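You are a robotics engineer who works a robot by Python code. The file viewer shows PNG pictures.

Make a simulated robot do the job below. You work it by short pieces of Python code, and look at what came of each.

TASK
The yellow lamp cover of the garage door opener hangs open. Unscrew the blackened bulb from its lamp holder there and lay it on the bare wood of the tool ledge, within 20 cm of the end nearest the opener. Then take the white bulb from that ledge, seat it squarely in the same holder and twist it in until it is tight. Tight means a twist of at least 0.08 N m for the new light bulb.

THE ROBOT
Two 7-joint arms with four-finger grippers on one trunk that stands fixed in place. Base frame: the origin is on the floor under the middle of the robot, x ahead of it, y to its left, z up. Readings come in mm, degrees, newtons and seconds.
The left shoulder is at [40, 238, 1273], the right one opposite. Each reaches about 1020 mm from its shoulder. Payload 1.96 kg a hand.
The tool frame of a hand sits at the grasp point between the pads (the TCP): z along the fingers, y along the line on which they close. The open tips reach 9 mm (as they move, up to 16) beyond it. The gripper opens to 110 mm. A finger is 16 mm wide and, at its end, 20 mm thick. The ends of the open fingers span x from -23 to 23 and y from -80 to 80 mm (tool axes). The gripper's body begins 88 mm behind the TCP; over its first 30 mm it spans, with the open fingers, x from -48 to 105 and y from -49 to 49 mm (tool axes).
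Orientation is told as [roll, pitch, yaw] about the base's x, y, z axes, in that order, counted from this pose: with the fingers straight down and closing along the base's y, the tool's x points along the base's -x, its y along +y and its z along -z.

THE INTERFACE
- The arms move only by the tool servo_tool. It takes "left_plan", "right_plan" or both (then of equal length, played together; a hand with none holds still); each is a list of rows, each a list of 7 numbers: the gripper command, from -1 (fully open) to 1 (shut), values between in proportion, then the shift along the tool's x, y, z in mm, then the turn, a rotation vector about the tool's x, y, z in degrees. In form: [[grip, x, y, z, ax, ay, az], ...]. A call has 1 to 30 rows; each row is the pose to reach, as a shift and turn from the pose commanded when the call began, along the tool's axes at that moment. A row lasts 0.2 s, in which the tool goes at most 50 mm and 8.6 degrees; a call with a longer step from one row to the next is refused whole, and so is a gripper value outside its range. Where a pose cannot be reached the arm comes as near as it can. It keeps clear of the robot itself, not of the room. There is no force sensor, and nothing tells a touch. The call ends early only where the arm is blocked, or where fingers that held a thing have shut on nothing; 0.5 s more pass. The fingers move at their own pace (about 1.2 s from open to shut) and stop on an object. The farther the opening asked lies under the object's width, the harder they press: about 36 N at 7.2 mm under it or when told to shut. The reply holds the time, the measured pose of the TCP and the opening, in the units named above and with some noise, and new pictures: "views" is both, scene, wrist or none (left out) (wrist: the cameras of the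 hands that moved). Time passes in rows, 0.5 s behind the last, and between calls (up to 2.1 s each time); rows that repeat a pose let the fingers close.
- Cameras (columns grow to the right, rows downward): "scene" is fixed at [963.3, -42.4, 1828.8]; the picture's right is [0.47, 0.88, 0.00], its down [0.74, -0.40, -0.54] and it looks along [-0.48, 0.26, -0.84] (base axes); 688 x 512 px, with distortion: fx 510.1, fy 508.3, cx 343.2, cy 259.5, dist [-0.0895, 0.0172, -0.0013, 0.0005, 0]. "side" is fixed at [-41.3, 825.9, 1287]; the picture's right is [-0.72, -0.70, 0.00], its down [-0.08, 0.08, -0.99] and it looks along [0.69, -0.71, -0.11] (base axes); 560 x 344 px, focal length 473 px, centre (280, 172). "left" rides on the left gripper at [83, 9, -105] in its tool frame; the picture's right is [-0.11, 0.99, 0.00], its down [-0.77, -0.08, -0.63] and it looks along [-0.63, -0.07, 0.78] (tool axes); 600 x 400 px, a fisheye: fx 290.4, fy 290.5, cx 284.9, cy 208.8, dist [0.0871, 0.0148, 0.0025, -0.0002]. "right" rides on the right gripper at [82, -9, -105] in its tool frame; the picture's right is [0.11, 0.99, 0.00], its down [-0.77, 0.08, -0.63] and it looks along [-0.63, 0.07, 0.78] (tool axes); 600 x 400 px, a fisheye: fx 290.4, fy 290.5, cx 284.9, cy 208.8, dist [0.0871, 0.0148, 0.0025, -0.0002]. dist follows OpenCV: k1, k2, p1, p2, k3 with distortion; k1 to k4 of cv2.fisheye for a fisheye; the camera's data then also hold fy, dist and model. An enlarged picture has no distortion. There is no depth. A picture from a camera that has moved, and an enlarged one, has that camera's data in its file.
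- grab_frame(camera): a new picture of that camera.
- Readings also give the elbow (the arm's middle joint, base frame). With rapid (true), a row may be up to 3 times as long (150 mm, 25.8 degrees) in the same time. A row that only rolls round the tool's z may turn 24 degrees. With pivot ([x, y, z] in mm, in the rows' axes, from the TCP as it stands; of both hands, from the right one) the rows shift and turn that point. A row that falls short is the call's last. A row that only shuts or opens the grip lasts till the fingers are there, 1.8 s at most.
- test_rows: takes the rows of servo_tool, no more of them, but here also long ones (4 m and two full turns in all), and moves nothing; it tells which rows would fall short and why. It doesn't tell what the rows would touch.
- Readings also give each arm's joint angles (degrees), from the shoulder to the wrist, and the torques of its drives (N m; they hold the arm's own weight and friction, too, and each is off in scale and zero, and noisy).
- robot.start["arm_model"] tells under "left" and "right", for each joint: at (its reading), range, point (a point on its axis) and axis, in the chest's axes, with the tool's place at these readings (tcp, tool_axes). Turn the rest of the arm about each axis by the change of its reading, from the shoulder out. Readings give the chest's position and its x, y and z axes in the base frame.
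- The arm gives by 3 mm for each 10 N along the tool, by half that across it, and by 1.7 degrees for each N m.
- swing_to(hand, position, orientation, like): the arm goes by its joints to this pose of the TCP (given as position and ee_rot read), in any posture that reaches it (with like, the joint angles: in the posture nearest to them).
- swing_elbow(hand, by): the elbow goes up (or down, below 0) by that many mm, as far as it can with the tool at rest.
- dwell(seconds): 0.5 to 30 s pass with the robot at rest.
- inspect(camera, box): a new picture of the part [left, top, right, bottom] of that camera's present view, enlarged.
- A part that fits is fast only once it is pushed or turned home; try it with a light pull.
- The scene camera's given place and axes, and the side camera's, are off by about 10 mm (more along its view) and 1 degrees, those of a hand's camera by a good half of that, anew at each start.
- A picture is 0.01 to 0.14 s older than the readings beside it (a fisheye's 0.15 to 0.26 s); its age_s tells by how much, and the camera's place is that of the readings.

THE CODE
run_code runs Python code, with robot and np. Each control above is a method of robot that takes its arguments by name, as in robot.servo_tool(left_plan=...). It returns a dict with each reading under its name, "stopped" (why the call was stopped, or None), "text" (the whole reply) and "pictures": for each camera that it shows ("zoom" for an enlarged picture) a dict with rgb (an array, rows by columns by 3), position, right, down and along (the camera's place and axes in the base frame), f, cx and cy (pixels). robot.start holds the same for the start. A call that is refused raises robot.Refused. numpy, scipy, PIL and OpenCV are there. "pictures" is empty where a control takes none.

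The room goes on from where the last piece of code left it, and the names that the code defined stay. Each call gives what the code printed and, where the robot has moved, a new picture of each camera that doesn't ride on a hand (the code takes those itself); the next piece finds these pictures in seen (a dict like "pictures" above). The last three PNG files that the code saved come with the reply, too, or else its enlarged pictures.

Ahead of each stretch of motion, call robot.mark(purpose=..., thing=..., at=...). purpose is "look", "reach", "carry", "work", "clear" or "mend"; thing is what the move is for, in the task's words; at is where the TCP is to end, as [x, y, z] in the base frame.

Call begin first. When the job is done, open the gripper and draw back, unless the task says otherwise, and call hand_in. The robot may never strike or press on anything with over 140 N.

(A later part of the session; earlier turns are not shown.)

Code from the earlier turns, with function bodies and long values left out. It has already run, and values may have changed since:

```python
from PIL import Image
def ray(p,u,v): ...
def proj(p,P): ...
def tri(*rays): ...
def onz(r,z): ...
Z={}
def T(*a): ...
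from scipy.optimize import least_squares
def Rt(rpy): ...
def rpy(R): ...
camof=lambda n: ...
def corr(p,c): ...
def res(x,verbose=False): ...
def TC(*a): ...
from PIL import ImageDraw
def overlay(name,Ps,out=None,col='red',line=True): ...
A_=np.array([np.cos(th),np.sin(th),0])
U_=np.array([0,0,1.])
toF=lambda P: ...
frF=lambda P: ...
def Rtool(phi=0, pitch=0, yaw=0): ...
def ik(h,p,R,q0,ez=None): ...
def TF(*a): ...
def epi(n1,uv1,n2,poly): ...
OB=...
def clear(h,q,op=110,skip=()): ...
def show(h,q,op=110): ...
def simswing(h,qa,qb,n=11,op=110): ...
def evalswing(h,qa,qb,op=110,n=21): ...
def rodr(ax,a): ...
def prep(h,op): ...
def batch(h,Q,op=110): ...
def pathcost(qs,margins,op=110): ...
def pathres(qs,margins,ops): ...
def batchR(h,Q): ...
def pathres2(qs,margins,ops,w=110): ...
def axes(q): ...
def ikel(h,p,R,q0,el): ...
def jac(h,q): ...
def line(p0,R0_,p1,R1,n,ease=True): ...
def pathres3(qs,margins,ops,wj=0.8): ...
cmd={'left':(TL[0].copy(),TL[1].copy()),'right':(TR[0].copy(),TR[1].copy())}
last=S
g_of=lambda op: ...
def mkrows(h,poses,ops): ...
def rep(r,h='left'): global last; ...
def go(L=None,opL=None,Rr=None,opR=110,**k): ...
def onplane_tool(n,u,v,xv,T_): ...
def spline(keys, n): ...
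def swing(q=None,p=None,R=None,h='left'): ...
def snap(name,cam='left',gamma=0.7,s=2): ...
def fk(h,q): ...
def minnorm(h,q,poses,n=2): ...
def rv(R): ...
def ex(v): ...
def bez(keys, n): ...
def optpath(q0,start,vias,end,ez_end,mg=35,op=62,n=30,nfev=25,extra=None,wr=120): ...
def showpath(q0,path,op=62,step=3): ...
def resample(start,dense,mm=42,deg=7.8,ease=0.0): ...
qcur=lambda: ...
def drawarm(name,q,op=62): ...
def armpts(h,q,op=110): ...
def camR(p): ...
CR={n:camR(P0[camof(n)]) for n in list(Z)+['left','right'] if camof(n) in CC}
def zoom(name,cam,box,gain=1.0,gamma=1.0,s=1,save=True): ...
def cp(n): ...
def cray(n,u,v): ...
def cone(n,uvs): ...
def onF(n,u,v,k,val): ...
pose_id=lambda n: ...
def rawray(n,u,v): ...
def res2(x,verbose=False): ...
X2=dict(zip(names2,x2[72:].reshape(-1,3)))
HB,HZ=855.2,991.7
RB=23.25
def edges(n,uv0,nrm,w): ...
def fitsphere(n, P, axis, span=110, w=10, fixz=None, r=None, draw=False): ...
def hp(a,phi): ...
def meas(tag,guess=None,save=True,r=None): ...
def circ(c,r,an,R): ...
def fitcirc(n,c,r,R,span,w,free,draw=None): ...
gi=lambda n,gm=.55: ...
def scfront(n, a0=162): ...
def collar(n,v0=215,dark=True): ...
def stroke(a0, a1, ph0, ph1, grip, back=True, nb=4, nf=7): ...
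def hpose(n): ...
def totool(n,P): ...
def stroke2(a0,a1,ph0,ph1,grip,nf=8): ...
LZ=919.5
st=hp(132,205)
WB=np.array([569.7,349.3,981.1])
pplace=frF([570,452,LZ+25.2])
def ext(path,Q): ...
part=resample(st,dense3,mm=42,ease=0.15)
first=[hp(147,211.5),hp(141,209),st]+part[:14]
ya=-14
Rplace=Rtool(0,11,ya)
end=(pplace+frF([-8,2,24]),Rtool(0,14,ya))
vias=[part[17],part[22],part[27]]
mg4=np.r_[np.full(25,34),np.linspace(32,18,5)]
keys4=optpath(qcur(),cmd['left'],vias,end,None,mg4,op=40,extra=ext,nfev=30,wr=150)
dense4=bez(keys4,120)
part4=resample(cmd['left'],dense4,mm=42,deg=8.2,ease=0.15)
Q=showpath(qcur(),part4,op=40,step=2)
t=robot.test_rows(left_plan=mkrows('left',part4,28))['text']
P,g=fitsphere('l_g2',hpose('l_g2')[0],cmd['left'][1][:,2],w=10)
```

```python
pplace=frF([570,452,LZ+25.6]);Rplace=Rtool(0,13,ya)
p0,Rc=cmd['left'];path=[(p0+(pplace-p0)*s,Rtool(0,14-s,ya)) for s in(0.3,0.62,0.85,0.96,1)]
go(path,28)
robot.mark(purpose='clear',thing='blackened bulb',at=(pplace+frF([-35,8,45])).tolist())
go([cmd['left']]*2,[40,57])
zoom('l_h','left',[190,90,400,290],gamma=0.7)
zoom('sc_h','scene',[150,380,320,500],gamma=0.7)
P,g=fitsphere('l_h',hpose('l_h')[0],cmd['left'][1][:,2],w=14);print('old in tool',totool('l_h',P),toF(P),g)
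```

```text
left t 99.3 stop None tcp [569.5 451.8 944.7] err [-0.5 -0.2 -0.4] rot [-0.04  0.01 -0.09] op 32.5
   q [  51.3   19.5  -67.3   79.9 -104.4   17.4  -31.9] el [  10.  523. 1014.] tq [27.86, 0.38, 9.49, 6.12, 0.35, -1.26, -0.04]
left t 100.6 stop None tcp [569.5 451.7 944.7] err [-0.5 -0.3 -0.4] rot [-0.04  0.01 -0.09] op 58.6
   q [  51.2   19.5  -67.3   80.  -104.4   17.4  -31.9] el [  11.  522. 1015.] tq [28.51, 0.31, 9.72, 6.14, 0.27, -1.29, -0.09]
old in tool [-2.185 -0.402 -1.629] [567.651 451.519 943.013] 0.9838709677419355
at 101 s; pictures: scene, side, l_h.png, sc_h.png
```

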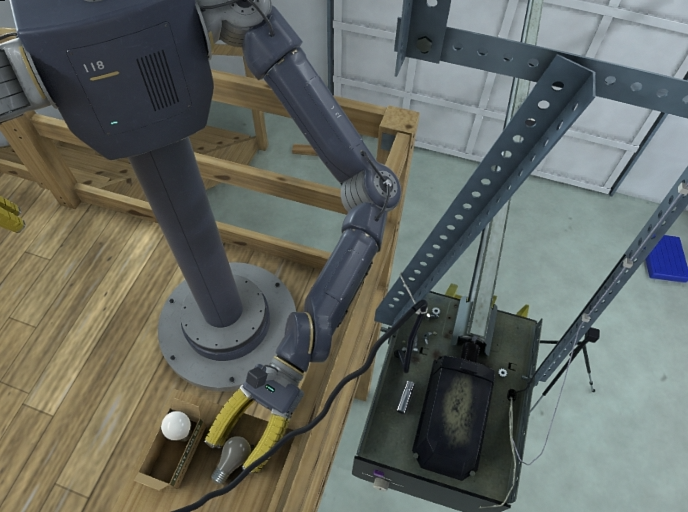

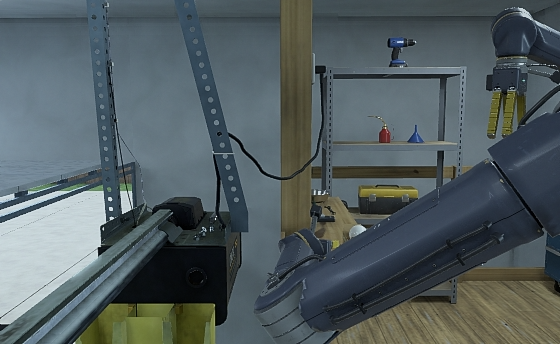

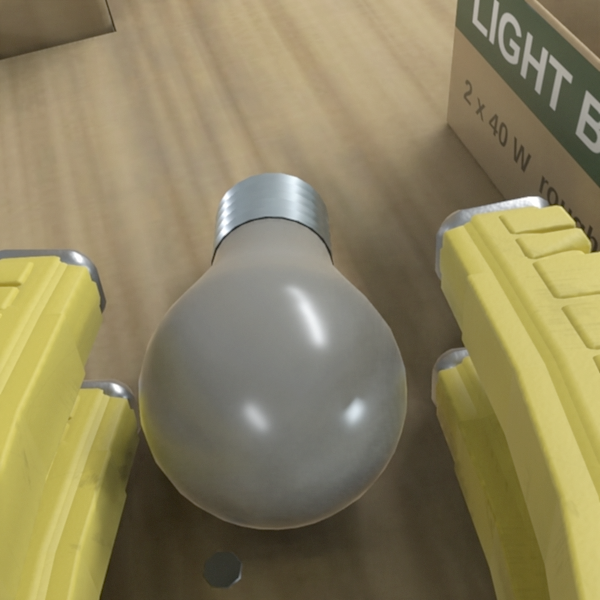

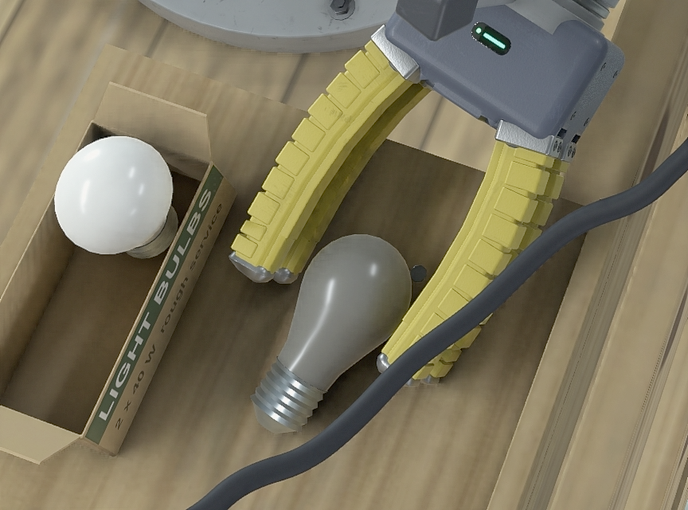

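```python
WB=np.array([569.7,349.7,980.8])
OB['white']=([546,326,950],[594,374,1005]);OB['carton']=([528,320,919],[672,379,986]);OB['lip']=([500,538,900],[750,557,943])
up=(pplace+frF([-10,2.5,26]),Rtool(0,15,ya))
q_up=minnorm('left',qcur(),[up])[-1]
end=(frF(WB+[0,0,62]),Rtool(0,90))
keys5=[up,(frF([535,455,1035]),Rtool(0,25,ya)),(frF([535,375,1065]),Rtool(0,55,-10)),end]
part5=[(pplace+frF([-3,0.8,9]),Rtool(0,13.7,ya)),up]+resample(up,bez(keys5,60),deg=8.3,ease=0.1)
Q=showpath(qcur(),part5,op=57,step=1)
t=robot.test_rows(left_plan=mkrows('left',part5,57))['text'];print(t)
if batch('left',Q[1:],57)[1].min()>12 and t.startswith('every'):
    robot.mark(purpose='reach',thing='white bulb',at=frF(WB+[0,0,5]).tolist())
    go(part5,57);print('pred',Q[-1])
    zoom('l_i','left',[180,30,400,250],gamma=0.9)
    zoom('sc_i','scene',[120,360,320,510],gamma=0.7)
    zoom('sd_i','side',[315,195,405,270],gamma=0.7)
    P,g=fitsphere('l_i',frF(WB),-U_,w=14);print('white in tool',totool('l_i',P),toF(P),g,'tcp',toF(hpose('l_i')[0]))
```

```text
[  52.   20.  -67.   81. -109.   19.  -28.] tcp [567. 453. 954.] z [ 0.9 -0.2 -0.2] x [ 0.2 -0.1  1. ] el [   8.  526. 1019.] [(8, 'fing', 'ledge'), (19, 'body', 'lip')]
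[  52.   21.  -66.   85. -116.   23.  -22.] tcp [560. 455. 971.] z [ 0.9 -0.2 -0.3] x [ 0.3 -0.1  1. ] el [   2.  533. 1026.] [(22, 'fing', 'carton'), (25, 'fing', 'ledge')]
[  56.   22.  -65.   91. -129.   36.  -11.] tcp [ 549.  448. 1001.] z [ 0.9 -0.2 -0.4] x [ 0.4 -0.1  0.9] el [   4.  547. 1047.] [(19, 'fing', 'carton'), (24, 'fing', 'white')]
[  60.   22.  -67.   94. -136.   48.   -5.] tcp [ 544.  437. 1019.] z [ 0.8 -0.2 -0.5] x [ 0.5 -0.1  0.9] el [  19.  558. 1076.] [(10, 'fing', 'carton'), (18, 'fing', 'white')]
[  66.   21.  -70.   95. -138.   58.   -2.] tcp [ 542.  423. 1032.] z [ 0.8 -0.2 -0.6] x [ 0.6 -0.1  0.8] el [  40.  564. 1109.] [(17, 'fing', 'white'), (20, 'fing', 'carton')]
[  71.   18.  -73.   95. -138.   68.    0.] tcp [ 543.  409. 1041.] z [ 0.7 -0.1 -0.7] x [ 0.7 -0.1  0.7] el [  67.  564. 1143.] [(22, 'fing', 'white'), (29, 'fing', 'carton')]
[  76.   15.  -77.   92. -137.   76.    0.] tcp [ 545.  396. 1046.] z [ 0.6 -0.1 -0.8] x [ 0.8 -0.1  0.6] el [  96.  557. 1176.] [(26, 'fing', 'white'), (36, 'fing', 'carton')]
[  80.   11.  -80.   88. -134.   83.   -0.] tcp [ 548.  383. 1049.] z [ 0.5 -0.1 -0.9] x [ 0.9 -0.1  0.5] el [ 125.  543. 1206.] [(28, 'fing', 'white'), (41, 'fing', 'carton')]
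[  84.    6.  -83.   82. -131.   90.   -2.] tcp [ 552.  372. 1050.] z [ 0.4 -0.1 -0.9] x [ 0.9 -0.1  0.4] el [ 154.  522. 1232.] [(29, 'fing', 'white'), (38, 'fing', 'cord3')]
[  87.    2.  -86.   75. -128.   96.   -5.] tcp [ 557.  363. 1049.] z [ 0.2 -0.  -1. ] x [ 1.  -0.1  0.2] el [ 182.  497. 1252.] [(31, 'fing', 'white'), (36, 'fing', 'cord3')]
[  89.   -4.  -89.   66. -125.  102.  -10.] tcp [ 563.  355. 1047.] z [ 0.1 -0.  -1. ] x [ 1.  -0.   0.1] el [ 209.  466. 1268.] [(33, 'fing', 'white'), (38, 'fing', 'cord3')]
[  91.  -10.  -92.   55. -122.  107.  -15.] tcp [ 570.  350. 1043.] z [ 0. -0. -1.] x [ 1. -0.  0.] el [ 234.  429. 1278.] [(35, 'fing', 'white'), (44, 'fing', 'cord3')]
len 178.0 minclear 8.0
every row is in reach
at 101 s; pictures: scene, side
```

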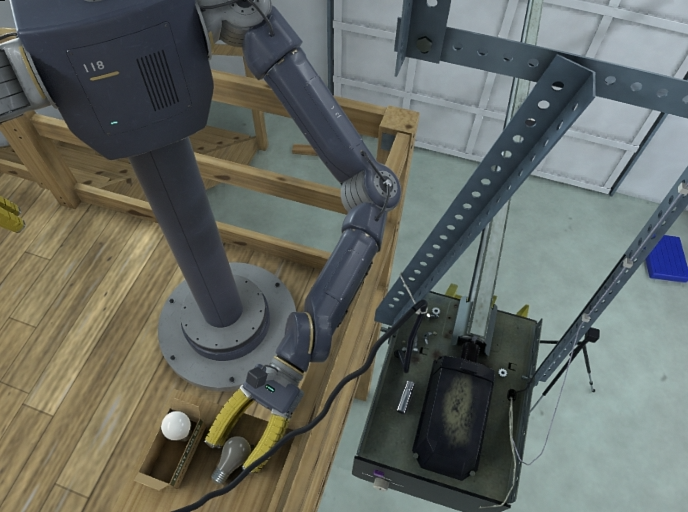

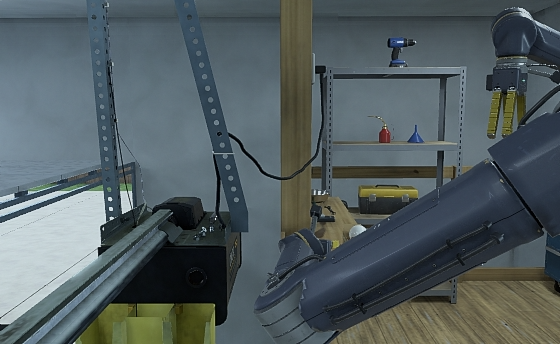

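```python
keys5=[up,(frF([535,466,1042]),Rtool(0,24,ya)),(frF([533,380,1072]),Rtool(0,55,-10)),(frF(WB+[0,0,55]),Rtool(0,90))]
part5=[(pplace+frF([-3,0.8,9]),Rtool(0,13.7,ya)),up]+resample(up,bez(keys5,60),deg=8.3,ease=0.1)
Q=minnorm('left',qcur(),part5);print(batch('left',Q,57)[1].min(1).round())
t=robot.test_rows(left_plan=mkrows('left',part5,57))['text'];print(t)
if batch('left',Q[1:],57)[1].min()>12 and t.startswith('every'):
    robot.mark(purpose='reach',thing='white bulb',at=frF(WB+[0,0,5]).tolist())
    go(part5,57);print('pred',Q[-1])
    zoom('l_i','left',[180,30,400,250],gamma=0.9)
    zoom('sc_i','scene',[120,360,320,510],gamma=0.7)
    zoom('sd_i','side',[315,195,405,270],gamma=0.7)
    P,g=fitsphere('l_i',frF(WB),-U_,w=14);print('white in tool',totool('l_i',P),toF(P),g,'tcp',toF(hpose('l_i')[0]))
```

```text
[ 8. 22. 24. 18. 19. 24. 29. 30. 29. 28. 29. 31.]
every row is in reach
left t 103.5 stop None tcp [ 570.1  349.8 1036. ] err [0.4 0.1 0.2] rot [-0.   0.2  0.2] op 58.6
   q [  90.5   -9.9  -93.1   54.5 -121.4  106.5  -15. ] el [ 237.  427. 1275.] tq [32.39, 0.6, 8.86, -0.41, 0.15, -0.41, -0.01]
pred [  90.373   -9.562  -92.672   55.036 -122.007  106.635  -15.015]
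white in tool [ 0.954 -0.979 51.247] [570.796 349.266 982.731] 1.0 tcp [ 570.021  348.286 1033.977]
at 103 s; pictures: scene, side, l_i.png, sc_i.png, sd_i.png
```

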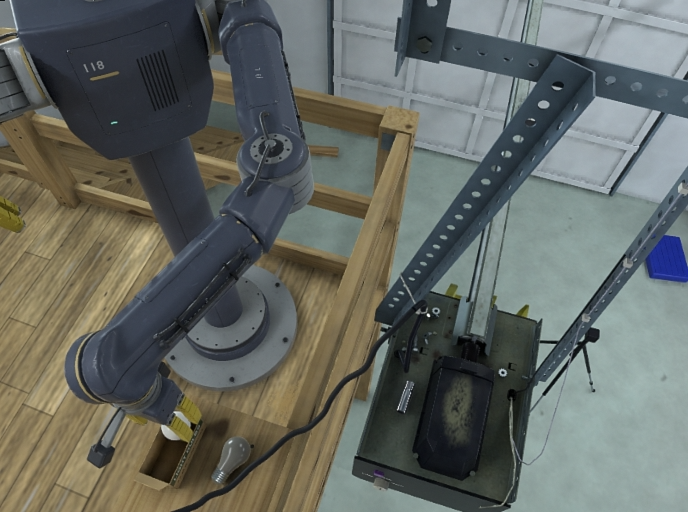

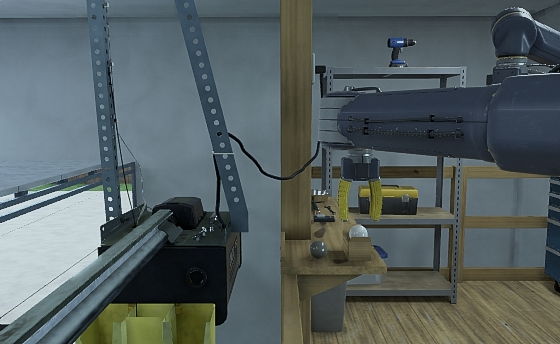

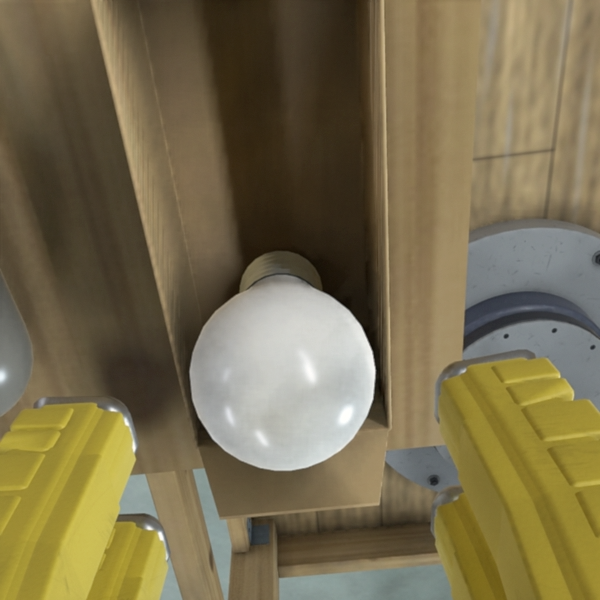

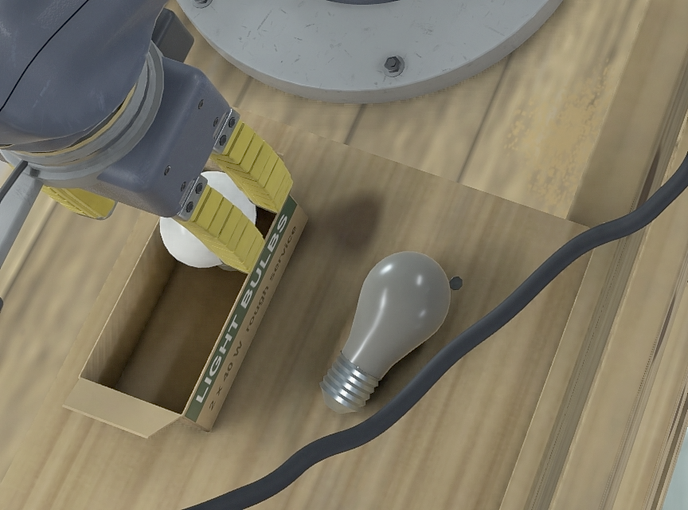

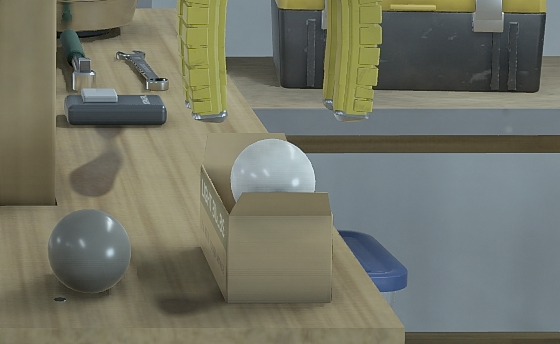

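```python
print('tips',onF('sd_i',212,122,0,555),onF('sd_i',349,122,0,555))
print('rim',onF('sd_i',229,215,0,543),onF('sd_i',331,215,0,543),'bulb',onF('sd_i',273,180.5,0,570),'top',onF('sd_i',273,138.5,0,570))
P,g=fitsphere('l_i',frF(WB),-U_,w=14);o=cp('l_i')['position']
for r_ in(23.25,23.5,23.75):
    print(r_,totool('l_i',o+(P-o)*r_/23.25))
print('rim in tool',[totool('l_i',frF(onF('l_i',u,v,1,b))).round(1) for u,v,b in((199,447,377.5),(390,428,320.5))])
Image.fromarray(gi('sd_i',.7)[80:240,160:400]).resize((1440,960),Image.LANCZOS).save('a.png')
```

```text
tips [ 555.   386.5 1018.3] [ 555.   311.  1018.1]
rim [543.  378.2 968.9] [543.  322.2 968.8] bulb [570.  349.8 981.4] top [ 570.   350.2 1005.4]
23.25 [ 0.954 -0.979 51.247]
23.5 [ 0.031 -1.077 52.904]
23.75 [-0.892 -1.176 54.561]
rim in tool [array([-28.7, -29.3,  67.7]), array([-27.9,  27.7,  67.1])]
at 103 s; pictures: a.png
```

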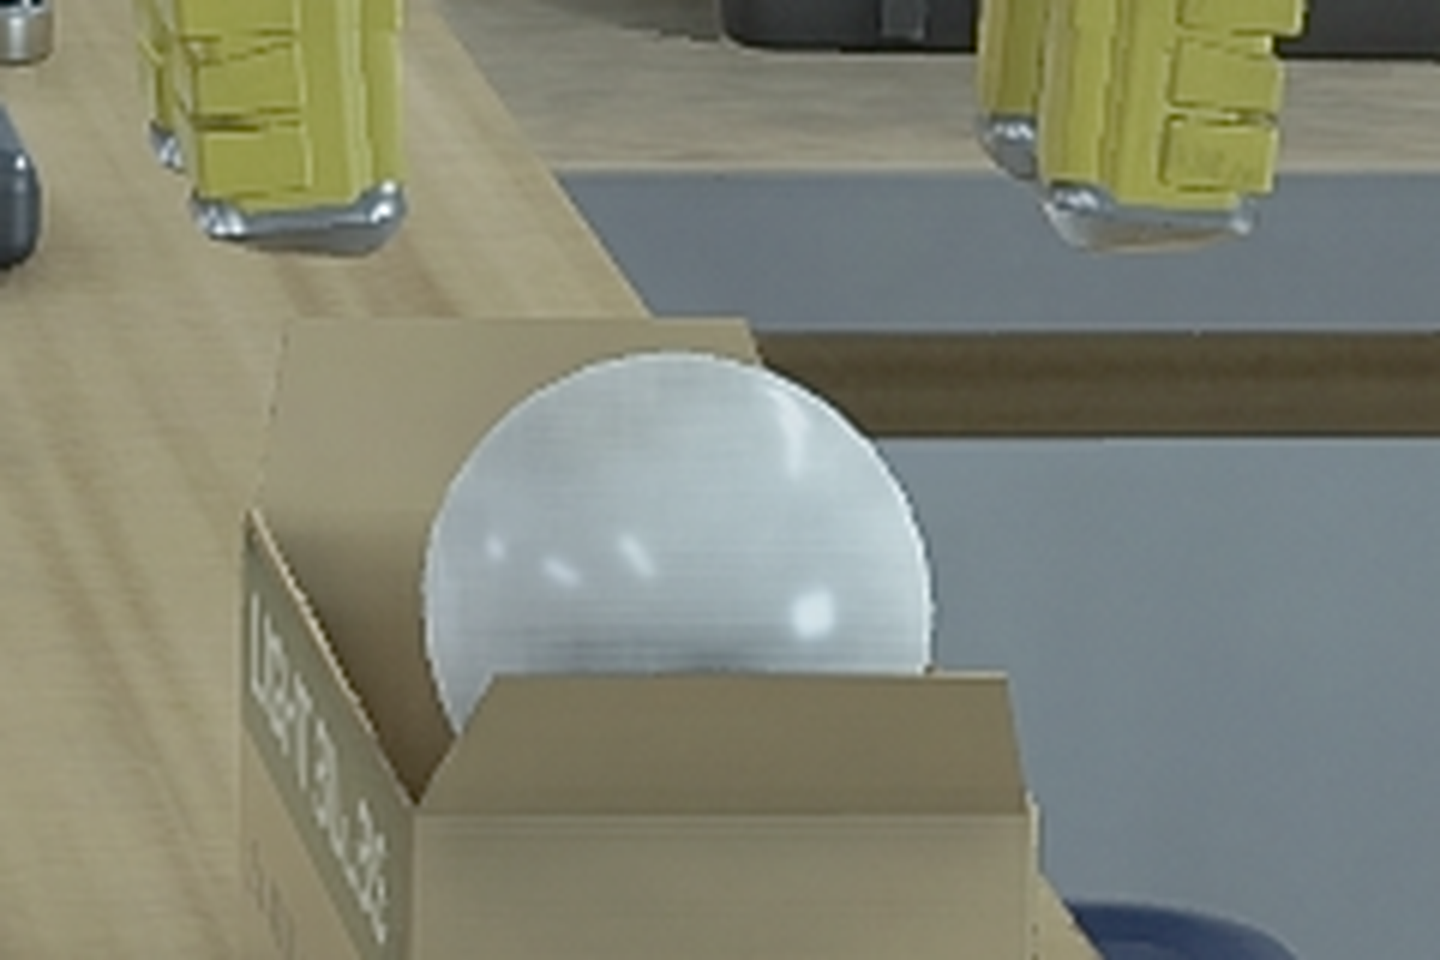

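```python
pw=frF([569.2,350.9,986.8]);p0=cmd['left'][0]
path=[(frF([569.2,350.9,z]),Rtool(0,90)) for z in(1025,1009,996,989,986.8)]
go(path,50)
zoom('l_j','left',[190,90,400,290],gamma=0.9)
zoom('sd_j','side',[315,205,405,262],gamma=0.7,s=2)
RW=23.45
P,g=fitsphere('l_j',frF(WB),-U_,w=14,r=RW);print('white in tool',totool('l_j',P),toF(P),g,'tcp',toF(hpose('l_j')[0]))
```

```text
left t 104.8 stop None tcp [569.8 351.9 986.9] err [0.6 1.  0.1] rot [-0.   0.2  0.2] op 51.0
   q [  86.6   -9.9  -94.3   53.8 -122.5  102.8  -13.8] el [ 234.  428. 1245.] tq [31.61, -0.16, 9.05, -0.54, 0.12, -0.4, 0.01]
white in tool [0.837 1.975 5.517] [570.521 349.373 981.824] 1.0 tcp [569.688 351.342 987.344]
at 105 s; pictures: scene, side, l_j.png, sd_j.png
```

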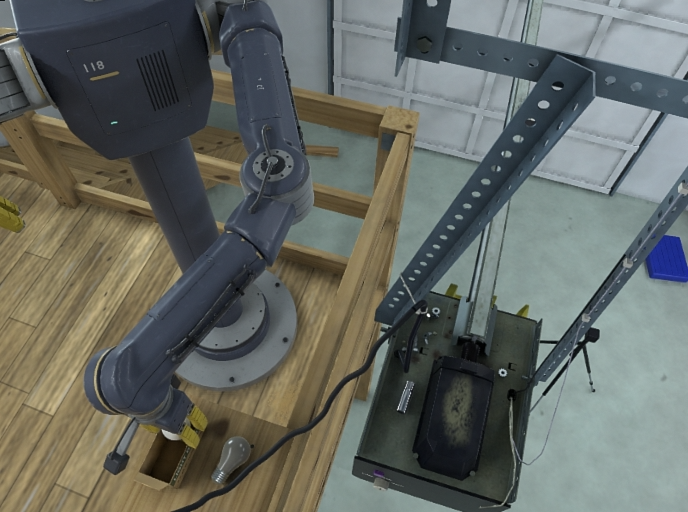

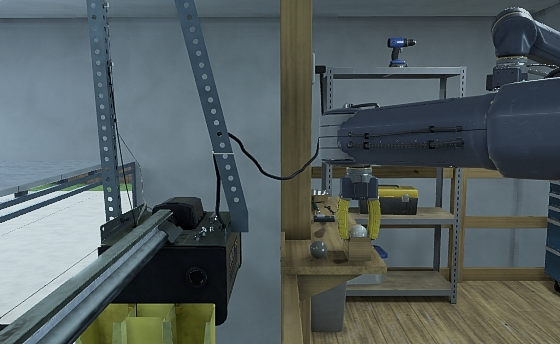

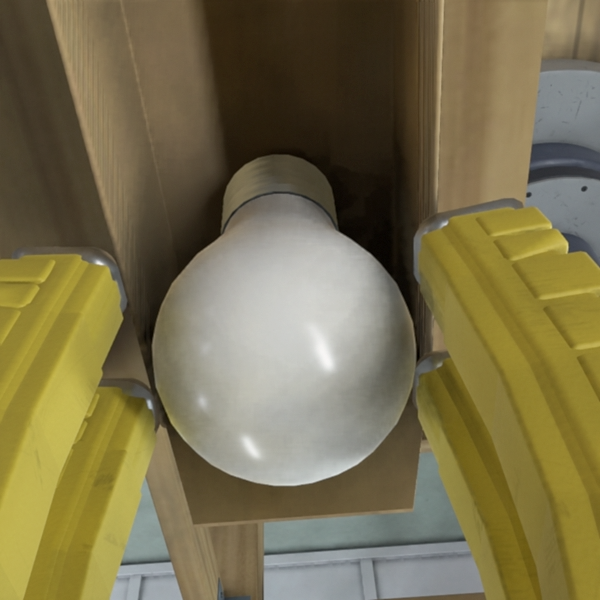

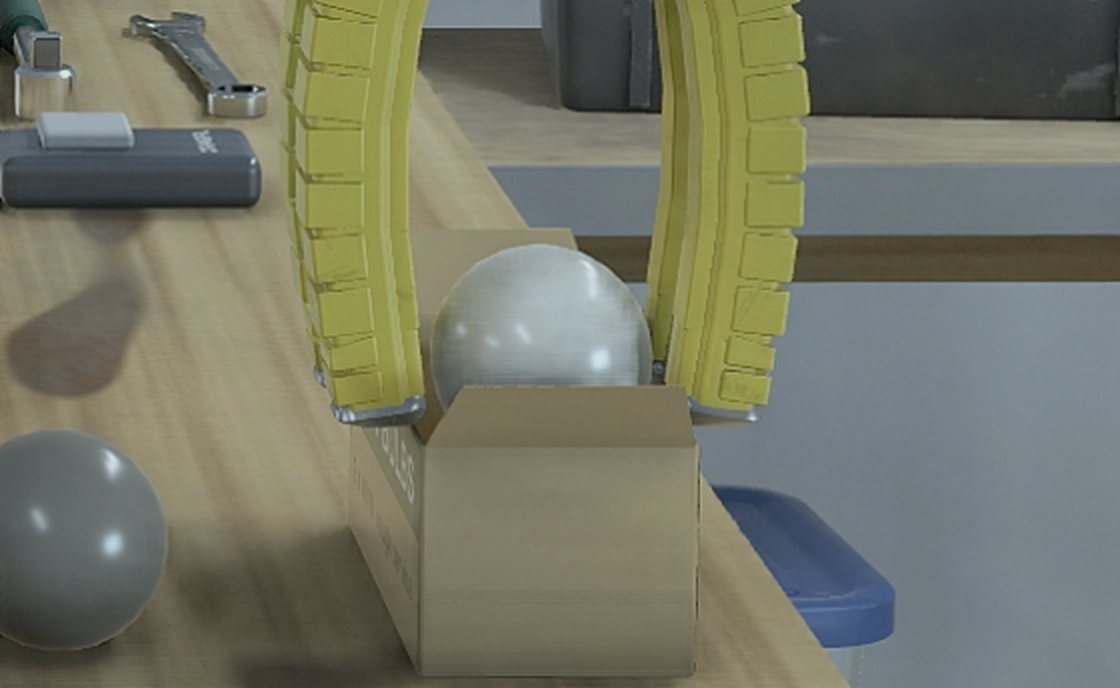

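```python
pw=frF([569.4,349.7,985.8])
go([(pw,Rtool(0,90))]*3,[50,50,29])
zoom('l_k','left',[190,90,400,290],gamma=0.9)
P,g=fitsphere('l_k',frF(WB),-U_,w=14,r=RW);print('white in tool',totool('l_k',P),toF(P),g)
if last['left_opening']>33.5:
    robot.mark(purpose='carry',thing='white bulb',at=frF([148,HB,HZ]).tolist())
    go([(pw+[0,0,z],Rtool(0,90)) for z in(5,17,37,57,70)],29)
    zoom('l_k2','left',[190,90,400,290],gamma=0.9)
    zoom('sd_k','side',[315,195,405,252],gamma=0.7,s=2)
    P,g=fitsphere('l_k2',cmd['left'][0]-4*U_,-U_,w=14,r=RW);print('white in tool',totool('l_k2',P),toF(P),g)
    zoom('r_k','right',[300,250,380,320],gamma=0.9)
```

```text
left t 106.6 stop None tcp [570.6 351.  987.3] err [1.2 1.3 1.5] rot [-0.   0.2  0.2] op 35.7
   q [  86.6  -10.   -94.3   53.8 -122.5  102.8  -13.7] el [ 234.  424. 1243.] tq [30.77, -0.67, 8.72, -0.06, 0.11, -0.47, 0.0]
white in tool [-0.256  0.481  5.557] [569.501 349.655 980.593] 0.8709677419354839
left t 108.0 stop None tcp [ 569.9  349.4 1055.7] err [ 0.5 -0.3 -0.1] rot [-0.   0.2  0.2] op 35.3
   q [  92.7   -9.6  -93.6   54.9 -119.6  107.2  -15.2] el [ 235.  428. 1291.] tq [32.34, 0.17, 8.74, -0.7, 0.13, -0.27, -0.04]
white in tool [-0.555  0.481  5.908] [ 567.486  349.245 1049.11 ] 0.8387096774193549
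at 108 s; pictures: scene, side, l_k2.png, sd_k.png, r_k.png
```

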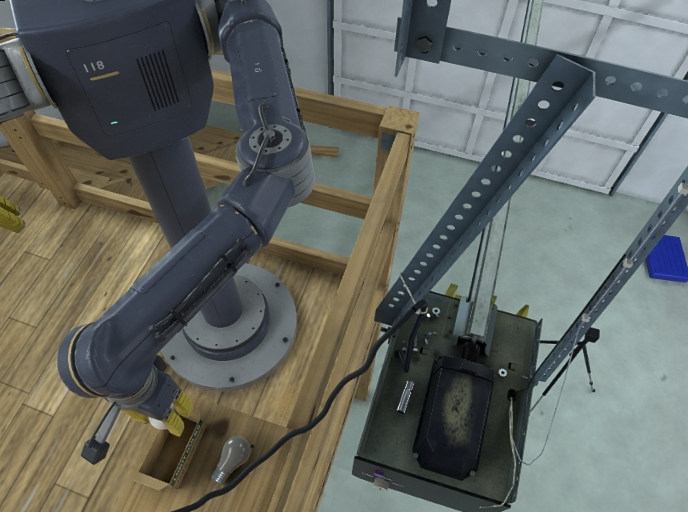

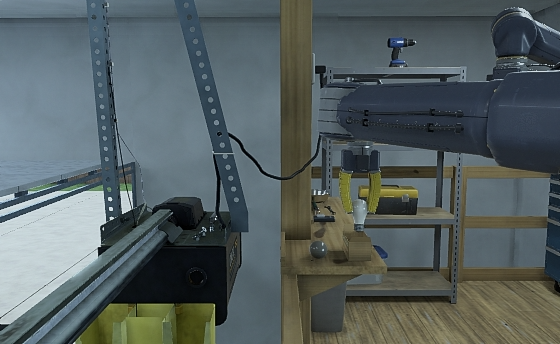

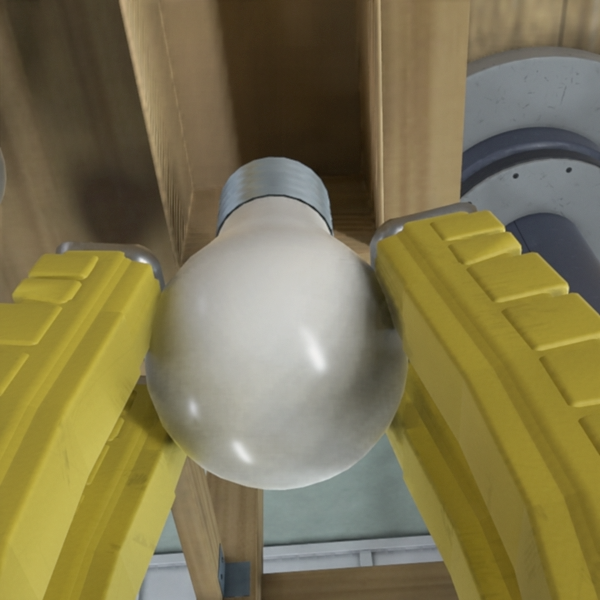

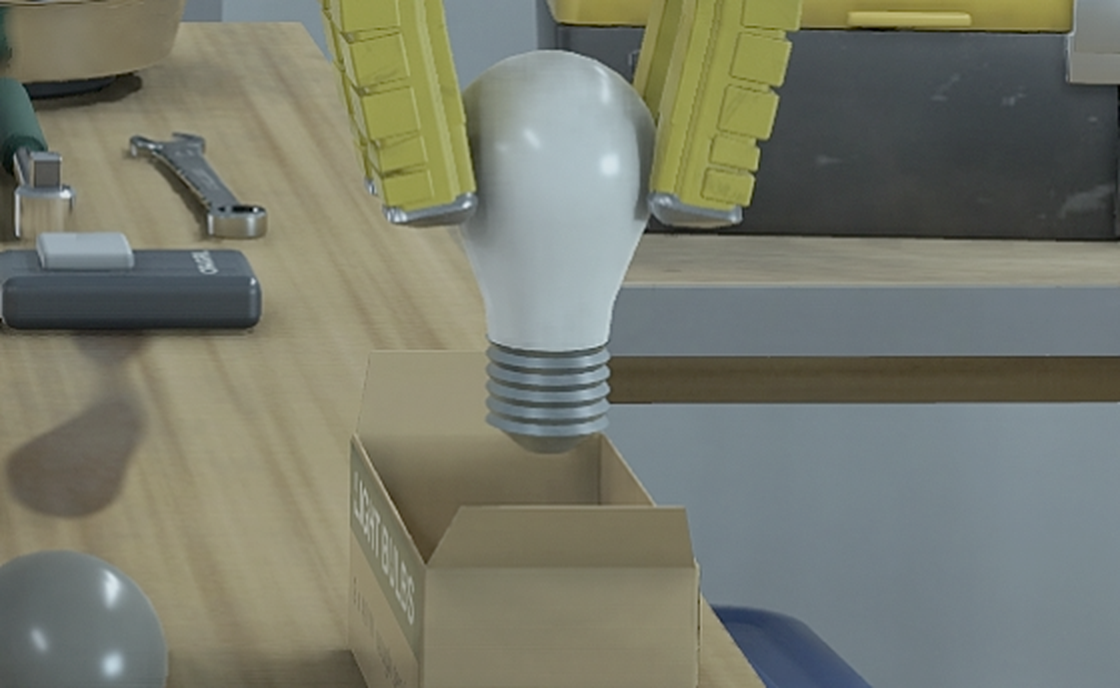

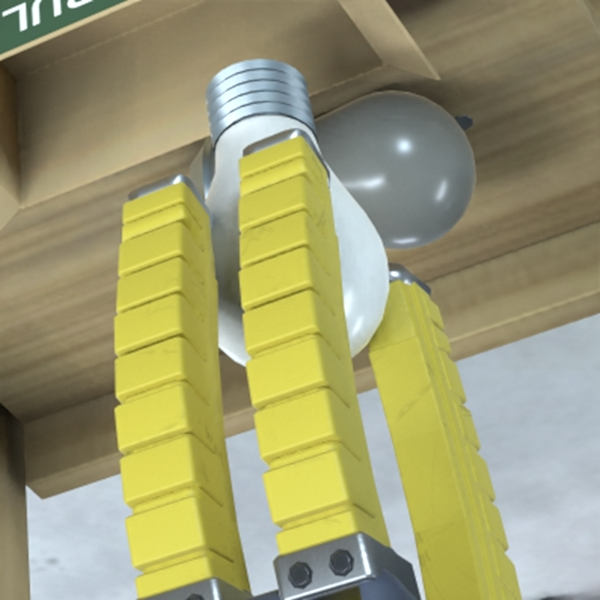

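```python
del OB['white'];OB['old']=([543,420,919],[632,476,967])
end=hp(122,205)
vias=[(frF([540,355,1095]),Rtool(3,72,-3)),(frF([400,440,1045]),Rtool(35,45,-10)),part4[6],part4[1],part[10],part[6],part[3]]
mg5=np.r_[np.linspace(10,30,4),np.full(22,34),np.linspace(32,16,10)]
keys6=optpath(qcur(),cmd['left'],vias,end,1007,mg5,op=40,n=36,extra=lambda path,Q:0.3*np.maximum(0,-140-Q[:,4]),nfev=35,wr=150)
dense6=bez(keys6,160);part6=resample(cmd['left'],dense6,mm=42,deg=8.2,ease=0.15);print(len(part6))
Q=showpath(qcur(),part6,op=40,step=2);show('left',Q[-1],40);print(batch('left',Q,40)[1].min(1).round())
```

```text
cost 2921.5928261571316
32
[  91.   -0.  -88.   70. -120.  107.    2.] tcp [ 525.  351. 1066.] z [ 0.  -0.1 -1. ] x [1.  0.2 0. ] el [ 192.  487. 1280.] [(13, 'fing', 'carton'), (50, 'cam', 'cord3')]
[  87.    8.  -82.   81. -120.  106.   18.] tcp [ 485.  356. 1068.] z [ 0.1 -0.2 -1. ] x [ 0.9  0.4 -0. ] el [ 148.  530. 1251.] [(24, 'cam', 'cord3'), (31, 'fing', 'carton')]
[  81.   15.  -76.   90. -120.  104.   32.] tcp [ 448.  365. 1063.] z [ 0.1 -0.3 -0.9] x [ 0.8  0.6 -0.1] el [ 100.  561. 1211.] [(50, 'cam', 'cord2'), (54, 'cam', 'cord3')]
[  74.   22.  -69.   98. -120.  101.   45.] tcp [ 411.  376. 1056.] z [ 0.2 -0.4 -0.9] x [ 0.7  0.7 -0.1] el [  47.  582. 1167.] [(43, 'j6', 'cord1'), (57, 'cam', 'cord2')]
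[  66.   28.  -61.  105. -118.   97.   57.] tcp [ 372.  390. 1049.] z [ 0.3 -0.5 -0.8] x [ 0.5  0.8 -0.3] el [ -13.  592. 1123.] [(41, 'cam', 'cord1'), (47, 'j6', 'strut')]
[  57.   35.  -53.  111. -115.   93.   68.] tcp [ 331.  407. 1042.] z [ 0.4 -0.5 -0.7] x [ 0.3  0.8 -0.4] el [ -78.  590. 1082.] [(45, 'cam', 'strut'), (46, 'j6', 'strut')]
[  46.   41.  -43.  115. -111.   88.   78.] tcp [ 288.  430. 1035.] z [ 0.5 -0.6 -0.6] x [ 0.2  0.8 -0.6] el [-149.  579. 1050.] [(52, 'cam', 'strut'), (76, 'cam', 'opener')]
[  35.   47.  -33.  116. -104.   81.   84.] tcp [ 241.  460. 1025.] z [ 0.6 -0.6 -0.5] x [-0.   0.7 -0.7] el [-224.  557. 1030.] [(53, 'elbow', 'railing'), (66, 'cam', 'opener')]
[ 21.  52. -21. 115. -93.  76.  86.] tcp [ 186.  495. 1011.] z [ 0.7 -0.5 -0.4] x [-0.1  0.5 -0.9] el [-298.  526. 1022.] [(33, 'elbow', 'post'), (44, 'elbow', 'railing')]
[  5.  55.  -9. 110. -79.  74.  82.] tcp [119. 528. 988.] z [ 0.8 -0.5 -0.3] x [-0.2  0.3 -0.9] el [-363.  485. 1020.] [(30, 'elbow', 'post'), (41, 'elbow', 'back')]
[ -6.  55.  -1. 100. -68.  81.  73.] tcp [ 52. 562. 962.] z [ 0.8 -0.5 -0.2] x [-0.2  0.  -1. ] el [-398.  454. 1020.] [(32, 'elbow', 'post'), (38, 'fore1', 'post')]
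[ -2.  56.  -4.  84. -64.  96.  64.] tcp [  7. 621. 944.] z [ 0.9 -0.5 -0.1] x [-0.1 -0.1 -1. ] el [-388.  468. 1025.] [(29, 'fore1', 'post'), (32, 'j6', 'rail')]
[ 13.  56. -12.  66. -69. 109.  58.] tcp [  7. 696. 947.] z [ 0.9 -0.5 -0. ] x [-0.1 -0.2 -1. ] el [-338.  512. 1031.] [(35, 'j6', 'rail'), (38, 'fore2', 'rail')]
[ 24.  53. -14.  54. -70. 109.  62.] tcp [ 30. 763. 962.] z [ 0.9 -0.4 -0. ] x [-0.1 -0.3 -1. ] el [-292.  537. 1034.] [(25, 'fore2', 'rail'), (28, 'body', 'rail')]
[ 26.  49.  -9.  55. -68.  93.  78.] tcp [ 70. 817. 981.] z [ 1.  -0.2  0. ] x [-0.  -0.3 -0.9] el [-269.  539. 1023.] [(21, 'fore2', 'rail'), (23, 'body', 'rail')]
[ 28.  45.  -7.  59. -68.  74.  95.] tcp [122. 855. 992.] z [ 1.  0. -0.] x [-0.  -0.4 -0.9] el [-242.  539. 1011.] [(8, 'fing', 'cover'), (14, 'fore2', 'rail')]
len 919.0 minclear 8.0
[ 28.  45.  -7.  59. -68.  74.  95.] tcp [122. 855. 992.] wr [-106.  855.  992.] el [-242.  539. 1011.] [(8, 'fing', 'cover'), (14, 'fore2', 'rail'), (18, 'fing', 'rail')]
[10. 14. 19. 24. 39. 50. 50. 43. 44. 41. 32. 45. 34. 52. 63. 53. 46. 32.
 31. 30. 30. 31. 31. 29. 32. 35. 30. 25. 22. 21. 17.  8.]
at 108 s; pictures: none, as the robot has not moved
```

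```python
t=robot.test_rows(left_plan=mkrows('left',part6[:16],29))['text'];print(t)
assert t.startswith('every')
r=go(part6[:16],29);print('pred',Q[15],toF(fk('left',Q[15])[2][3]))
vias=[part6[19],part6[22],part6[25],part6[28]]
mg6=np.r_[np.full(20,32),np.linspace(32,16,10)]
keys7=optpath(qcur(),cmd['left'],vias,end,1004,mg6,op=40,n=30,nfev=35,wr=150)
part7=resample(cmd['left'],bez(keys7,120),mm=42,deg=8.2,ease=0.3);print(len(part7))
Q=showpath(qcur(),part7,op=40,step=2);show('left',Q[-1],40);cl=batch('left',Q,40)[1].min(1).round();print(cl)
t=robot.test_rows(left_plan=mkrows('left',part7,29))['text'];print(t)
if cl[:-3].min()>=17 and t.startswith('every') and not r['stopped'] and r['left_opening']>33.5:
    go(part7,29);print('pred',Q[-1],toF(fk('left',Q[-1])[2][3]))
    zoom('l_p','left',[190,60,400,270],gamma=0.6)
    zoom('l_p2','left',[235,95,335,195],gamma=0.5)
    zoom('sc_p','scene',[480,250,560,315],gamma=0.7)
```

```text
every row is in reach
left t 111.6 stop None tcp [ 239.6  460.9 1025.5] err [-1.1  0.6  0.2] rot [-0.21 -0.23  0.27] op 35.3
   q [  33.3   45.8  -30.3  116.4 -105.3   83.5   83.8] el [-221.  550. 1020.] tq [19.48, 12.38, 9.16, 4.13, 0.88, -0.7, -0.03]
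pred [  34.684   46.923  -32.744  116.241 -103.752   81.429   84.268] [-223.968  557.015 1030.029]
cost 1209.7564727643296
17
[ 24.  51. -22. 116. -98.  81.  86.] tcp [ 190.  485. 1016.] z [ 0.7 -0.6 -0.5] x [-0.1  0.6 -0.8] el [-281.  534. 1022.] [(35, 'elbow', 'post'), (44, 'elbow', 'railing')]
[  9.  55. -11. 113. -85.  79.  82.] tcp [126. 506. 998.] z [ 0.7 -0.6 -0.4] x [-0.2  0.4 -0.9] el [-349.  496. 1021.] [(31, 'elbow', 'post'), (44, 'elbow', 'back')]
[ -6.  55.  -1. 106. -72.  83.  73.] tcp [ 58. 531. 973.] z [ 0.8 -0.6 -0.2] x [-0.2  0.1 -1. ] el [-398.  456. 1020.] [(32, 'elbow', 'post'), (35, 'cam', 'railing')]
[ -6.  56.  -1.  90. -66.  96.  64.] tcp [  5. 587. 948.] z [ 0.8 -0.6 -0.1] x [-0.2 -0.1 -1. ] el [-399.  458. 1024.] [(31, 'fing', 'railing'), (31, 'fore1', 'post')]
[ 10.  56. -11.  70. -70. 110.  58.] tcp [ -1. 668. 940.] z [ 0.8 -0.6 -0. ] x [-0.2 -0.2 -1. ] el [-351.  502. 1030.] [(36, 'j6', 'rail'), (37, 'fore1', 'post')]
[ 21.  54. -14.  56. -72. 111.  61.] tcp [ 14. 746. 953.] z [ 0.9 -0.4 -0. ] x [-0.1 -0.2 -1. ] el [-306.  531. 1033.] [(30, 'fore2', 'rail'), (34, 'body', 'rail')]
[ 24.  50.  -8.  54. -69.  97.  75.] tcp [ 48. 807. 974.] z [ 1.  -0.2  0. ] x [-0.1 -0.3 -0.9] el [-280.  536. 1025.] [(22, 'fing', 'cover'), (23, 'fore2', 'rail')]
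[ 26.  46.  -5.  58. -69.  81.  90.] tcp [ 97. 844. 988.] z [ 1.  -0.1  0. ] x [-0.  -0.4 -0.9] el [-254.  536. 1012.] [(15, 'fing', 'cover'), (17, 'fing', 'rail')]
len 586.0 minclear 8.0
[ 28.  45.  -5.  59. -70.  75.  96.] tcp [122. 855. 992.] wr [-106.  855.  992.] el [-239.  537. 1008.] [(8, 'fing', 'cover'), (15, 'fore2', 'rail'), (18, 'fing', 'rail')]
[45. 35. 32. 32. 31. 32. 35. 30. 30. 36. 36. 30. 26. 22. 21. 15.  8.]
every row is in reach
left t 115.4 stop None tcp [122.9 855.8 993.5] err [0.9 0.6 1.8] rot [-0.3  -0.17  0.14] op 35.7
   q [ 28.1  44.3  -4.9  58.6 -70.8  75.1  95.9] el [-240.  537. 1008.] tq [20.89, 22.29, 7.6, 6.69, 1.41, 0.12, -0.01]
pred [ 27.871  44.557  -5.269  58.853 -70.294  74.943  95.543] [-239.328  537.397 1008.242]
at 115 s; pictures: scene, side, l_p.png, l_p2.png, sc_p.png
```

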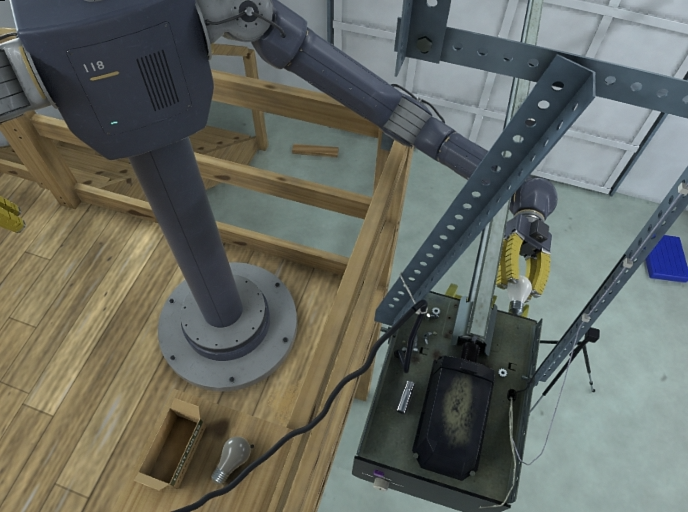

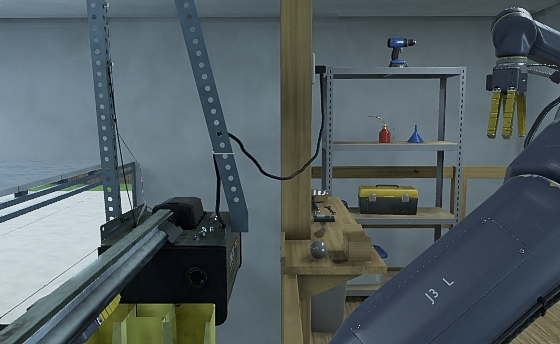

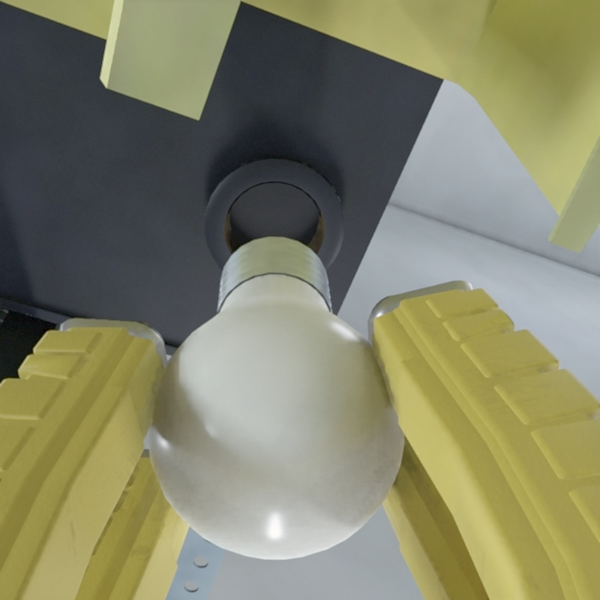

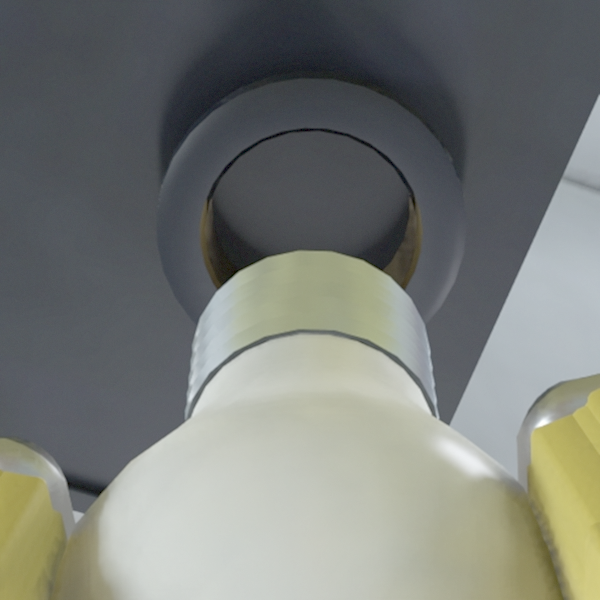

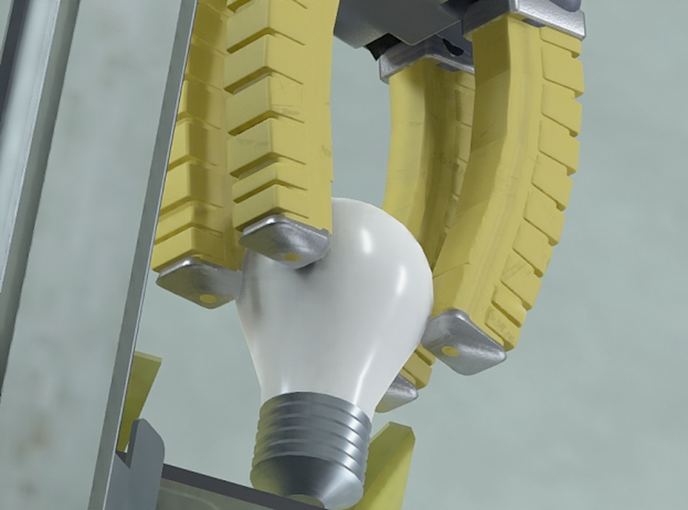

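```python
def tc(n,xyz,r,span,w,free):
    p,R=hpose(n);c,rr,g=fitcirc(n,p+R@np.array(xyz,float),r,R,span,w,free);return totool(n,c).round(2),round(rr,2),round(g,2)
def tplane(n,u,v,z):
    p,R=hpose(n);o,d=cray(n,u,v);o=R.T@(o-p);d=R.T@d;return (o+d*(z-o[2])/d[2]).round(2)
def circfit(n,uvs,z):
    P=np.array([tplane(n,u,v,z)[:2] for u,v in uvs]);s=least_squares(lambda x:np.linalg.norm(P-x[:2],axis=1)-x[2],[0,0,13]);return s.x.round(2)
P,g=fitsphere('l_p',frF([127.5,HB,HZ]),A_,w=14,r=RW);print('white in tool',totool('l_p',P),toF(P),g)
print('scene',scfront('sc_p',128))
P2,g2=fitsphere('sc_p',frF([127.5,HB,HZ]),A_,span=90,fixz=HZ,w=10,r=RW);print(toF(P2),g2)
print('tip (scene, z=HZ)',onF('sc_p',303,503,2,HZ),'cap end',onF('sc_p',307,489,2,HZ))
for n,zc in(('l_n16',-0.4),('l_n15',-0.55),('l_n17',-0.45),('l_p2',5.5)):
    for dz in(37,39):print(n,dz,'collar',tc(n,[0,0.5,zc+dz],13,75,10,[0,1,3]))
for n,z in(('l_n16',215-153.2),('l_n15',215-154),('l_n17',215-150.7),('l_p2',215-122)):
    print(n,'ring outer',tc(n,[0,0.5,z],20,95,6,[0,1,3]))
print('ring inner',tc('l_p2',[0,0.5,93],14,60,6,[0,1,3]),tc('l_n17',[0,0.5,64.3],14,60,6,[0,1,3]))
```

```text
white in tool [-0.292  0.402  5.938] [128.18  858.493 992.249] 0.8225806451612904
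scene (126.92, 0.36)
[126.117 857.    989.756] 0.7580645161290323
tip (scene, z=HZ) [189.  857.2 991.7] cap end [184.9 857.6 991.7]
l_n16 37 collar (array([ 0.74,  0.71, 36.6 ]), np.float64(12.89), 0.98)
l_n16 39 collar (array([-0.5,  0.6, 38.6]), np.float64(13.08), 0.98)
l_n15 37 collar (array([ 0.62,  0.8 , 36.44]), np.float64(12.91), 0.98)
l_n15 39 collar (array([-0.62,  0.7 , 38.44]), np.float64(13.1), 0.98)
l_n17 37 collar (array([ 0.69,  0.67, 36.56]), np.float64(12.89), 1.0)
l_n17 39 collar (array([-0.55,  0.57, 38.56]), np.float64(13.07), 1.0)
l_p2 37 collar (array([ 0.76,  0.8 , 42.5 ]), np.float64(12.47), 0.95)
l_p2 39 collar (array([-0.43,  0.69, 44.5 ]), np.float64(12.65), 0.95)
l_n16 ring outer (array([ 0.81,  0.78, 61.8 ]), np.float64(19.4), 0.85)
l_n15 ring outer (array([ 0.71,  0.91, 60.99]), np.float64(19.46), 0.93)
l_n17 ring outer (array([ 0.48,  0.46, 64.31]), np.float64(19.42), 0.76)
l_p2 ring outer (array([ 1.05,  1.24, 93.  ]), np.float64(19.47), 0.85)
ring inner (array([ 1.4 ,  1.05, 93.  ]), np.float64(13.22), 0.9) (array([-0.65,  1.24, 64.31]), np.float64(14.35), 0.73)
at 115 s; pictures: none, as the robot has not moved
```

```python
def drawbulb(n,a,out,crop):
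    p=cp(n);s=3;im=Image.fromarray(gi(n,.7)).resize((688*s,510*s),Image.LANCZOS);d=ImageDraw.Draw(im);an=np.linspace(0,2*np.pi,90)
    for dz,r_ in((37,13),(54,13),(61,5)):
        d.line([tuple((q+.5)*s) for q in proj(p,circ(frF([a+dz,HB,HZ]),r_,an,Rtool()))],fill='red')
    P=frF([a,HB,HZ]);v=P-p['position'];v/=np.linalg.norm(v);e1=np.cross(v,U_);e1/=np.linalg.norm(e1)
    d.line([tuple((q+.5)*s) for q in proj(p,circ(P,RB,an,np.stack([e1,np.cross(v,e1)],1)))],fill='red')
    return np.array(im.crop([c*s for c in crop]))
Image.fromarray(np.hstack([drawbulb('sc_p',127.3,'a',(200,180,470,510)),drawbulb('sc_m16',152.8,'a',(180,180,450,510))])).save('a.png')
```

```text
at 115 s; pictures: a.png
```

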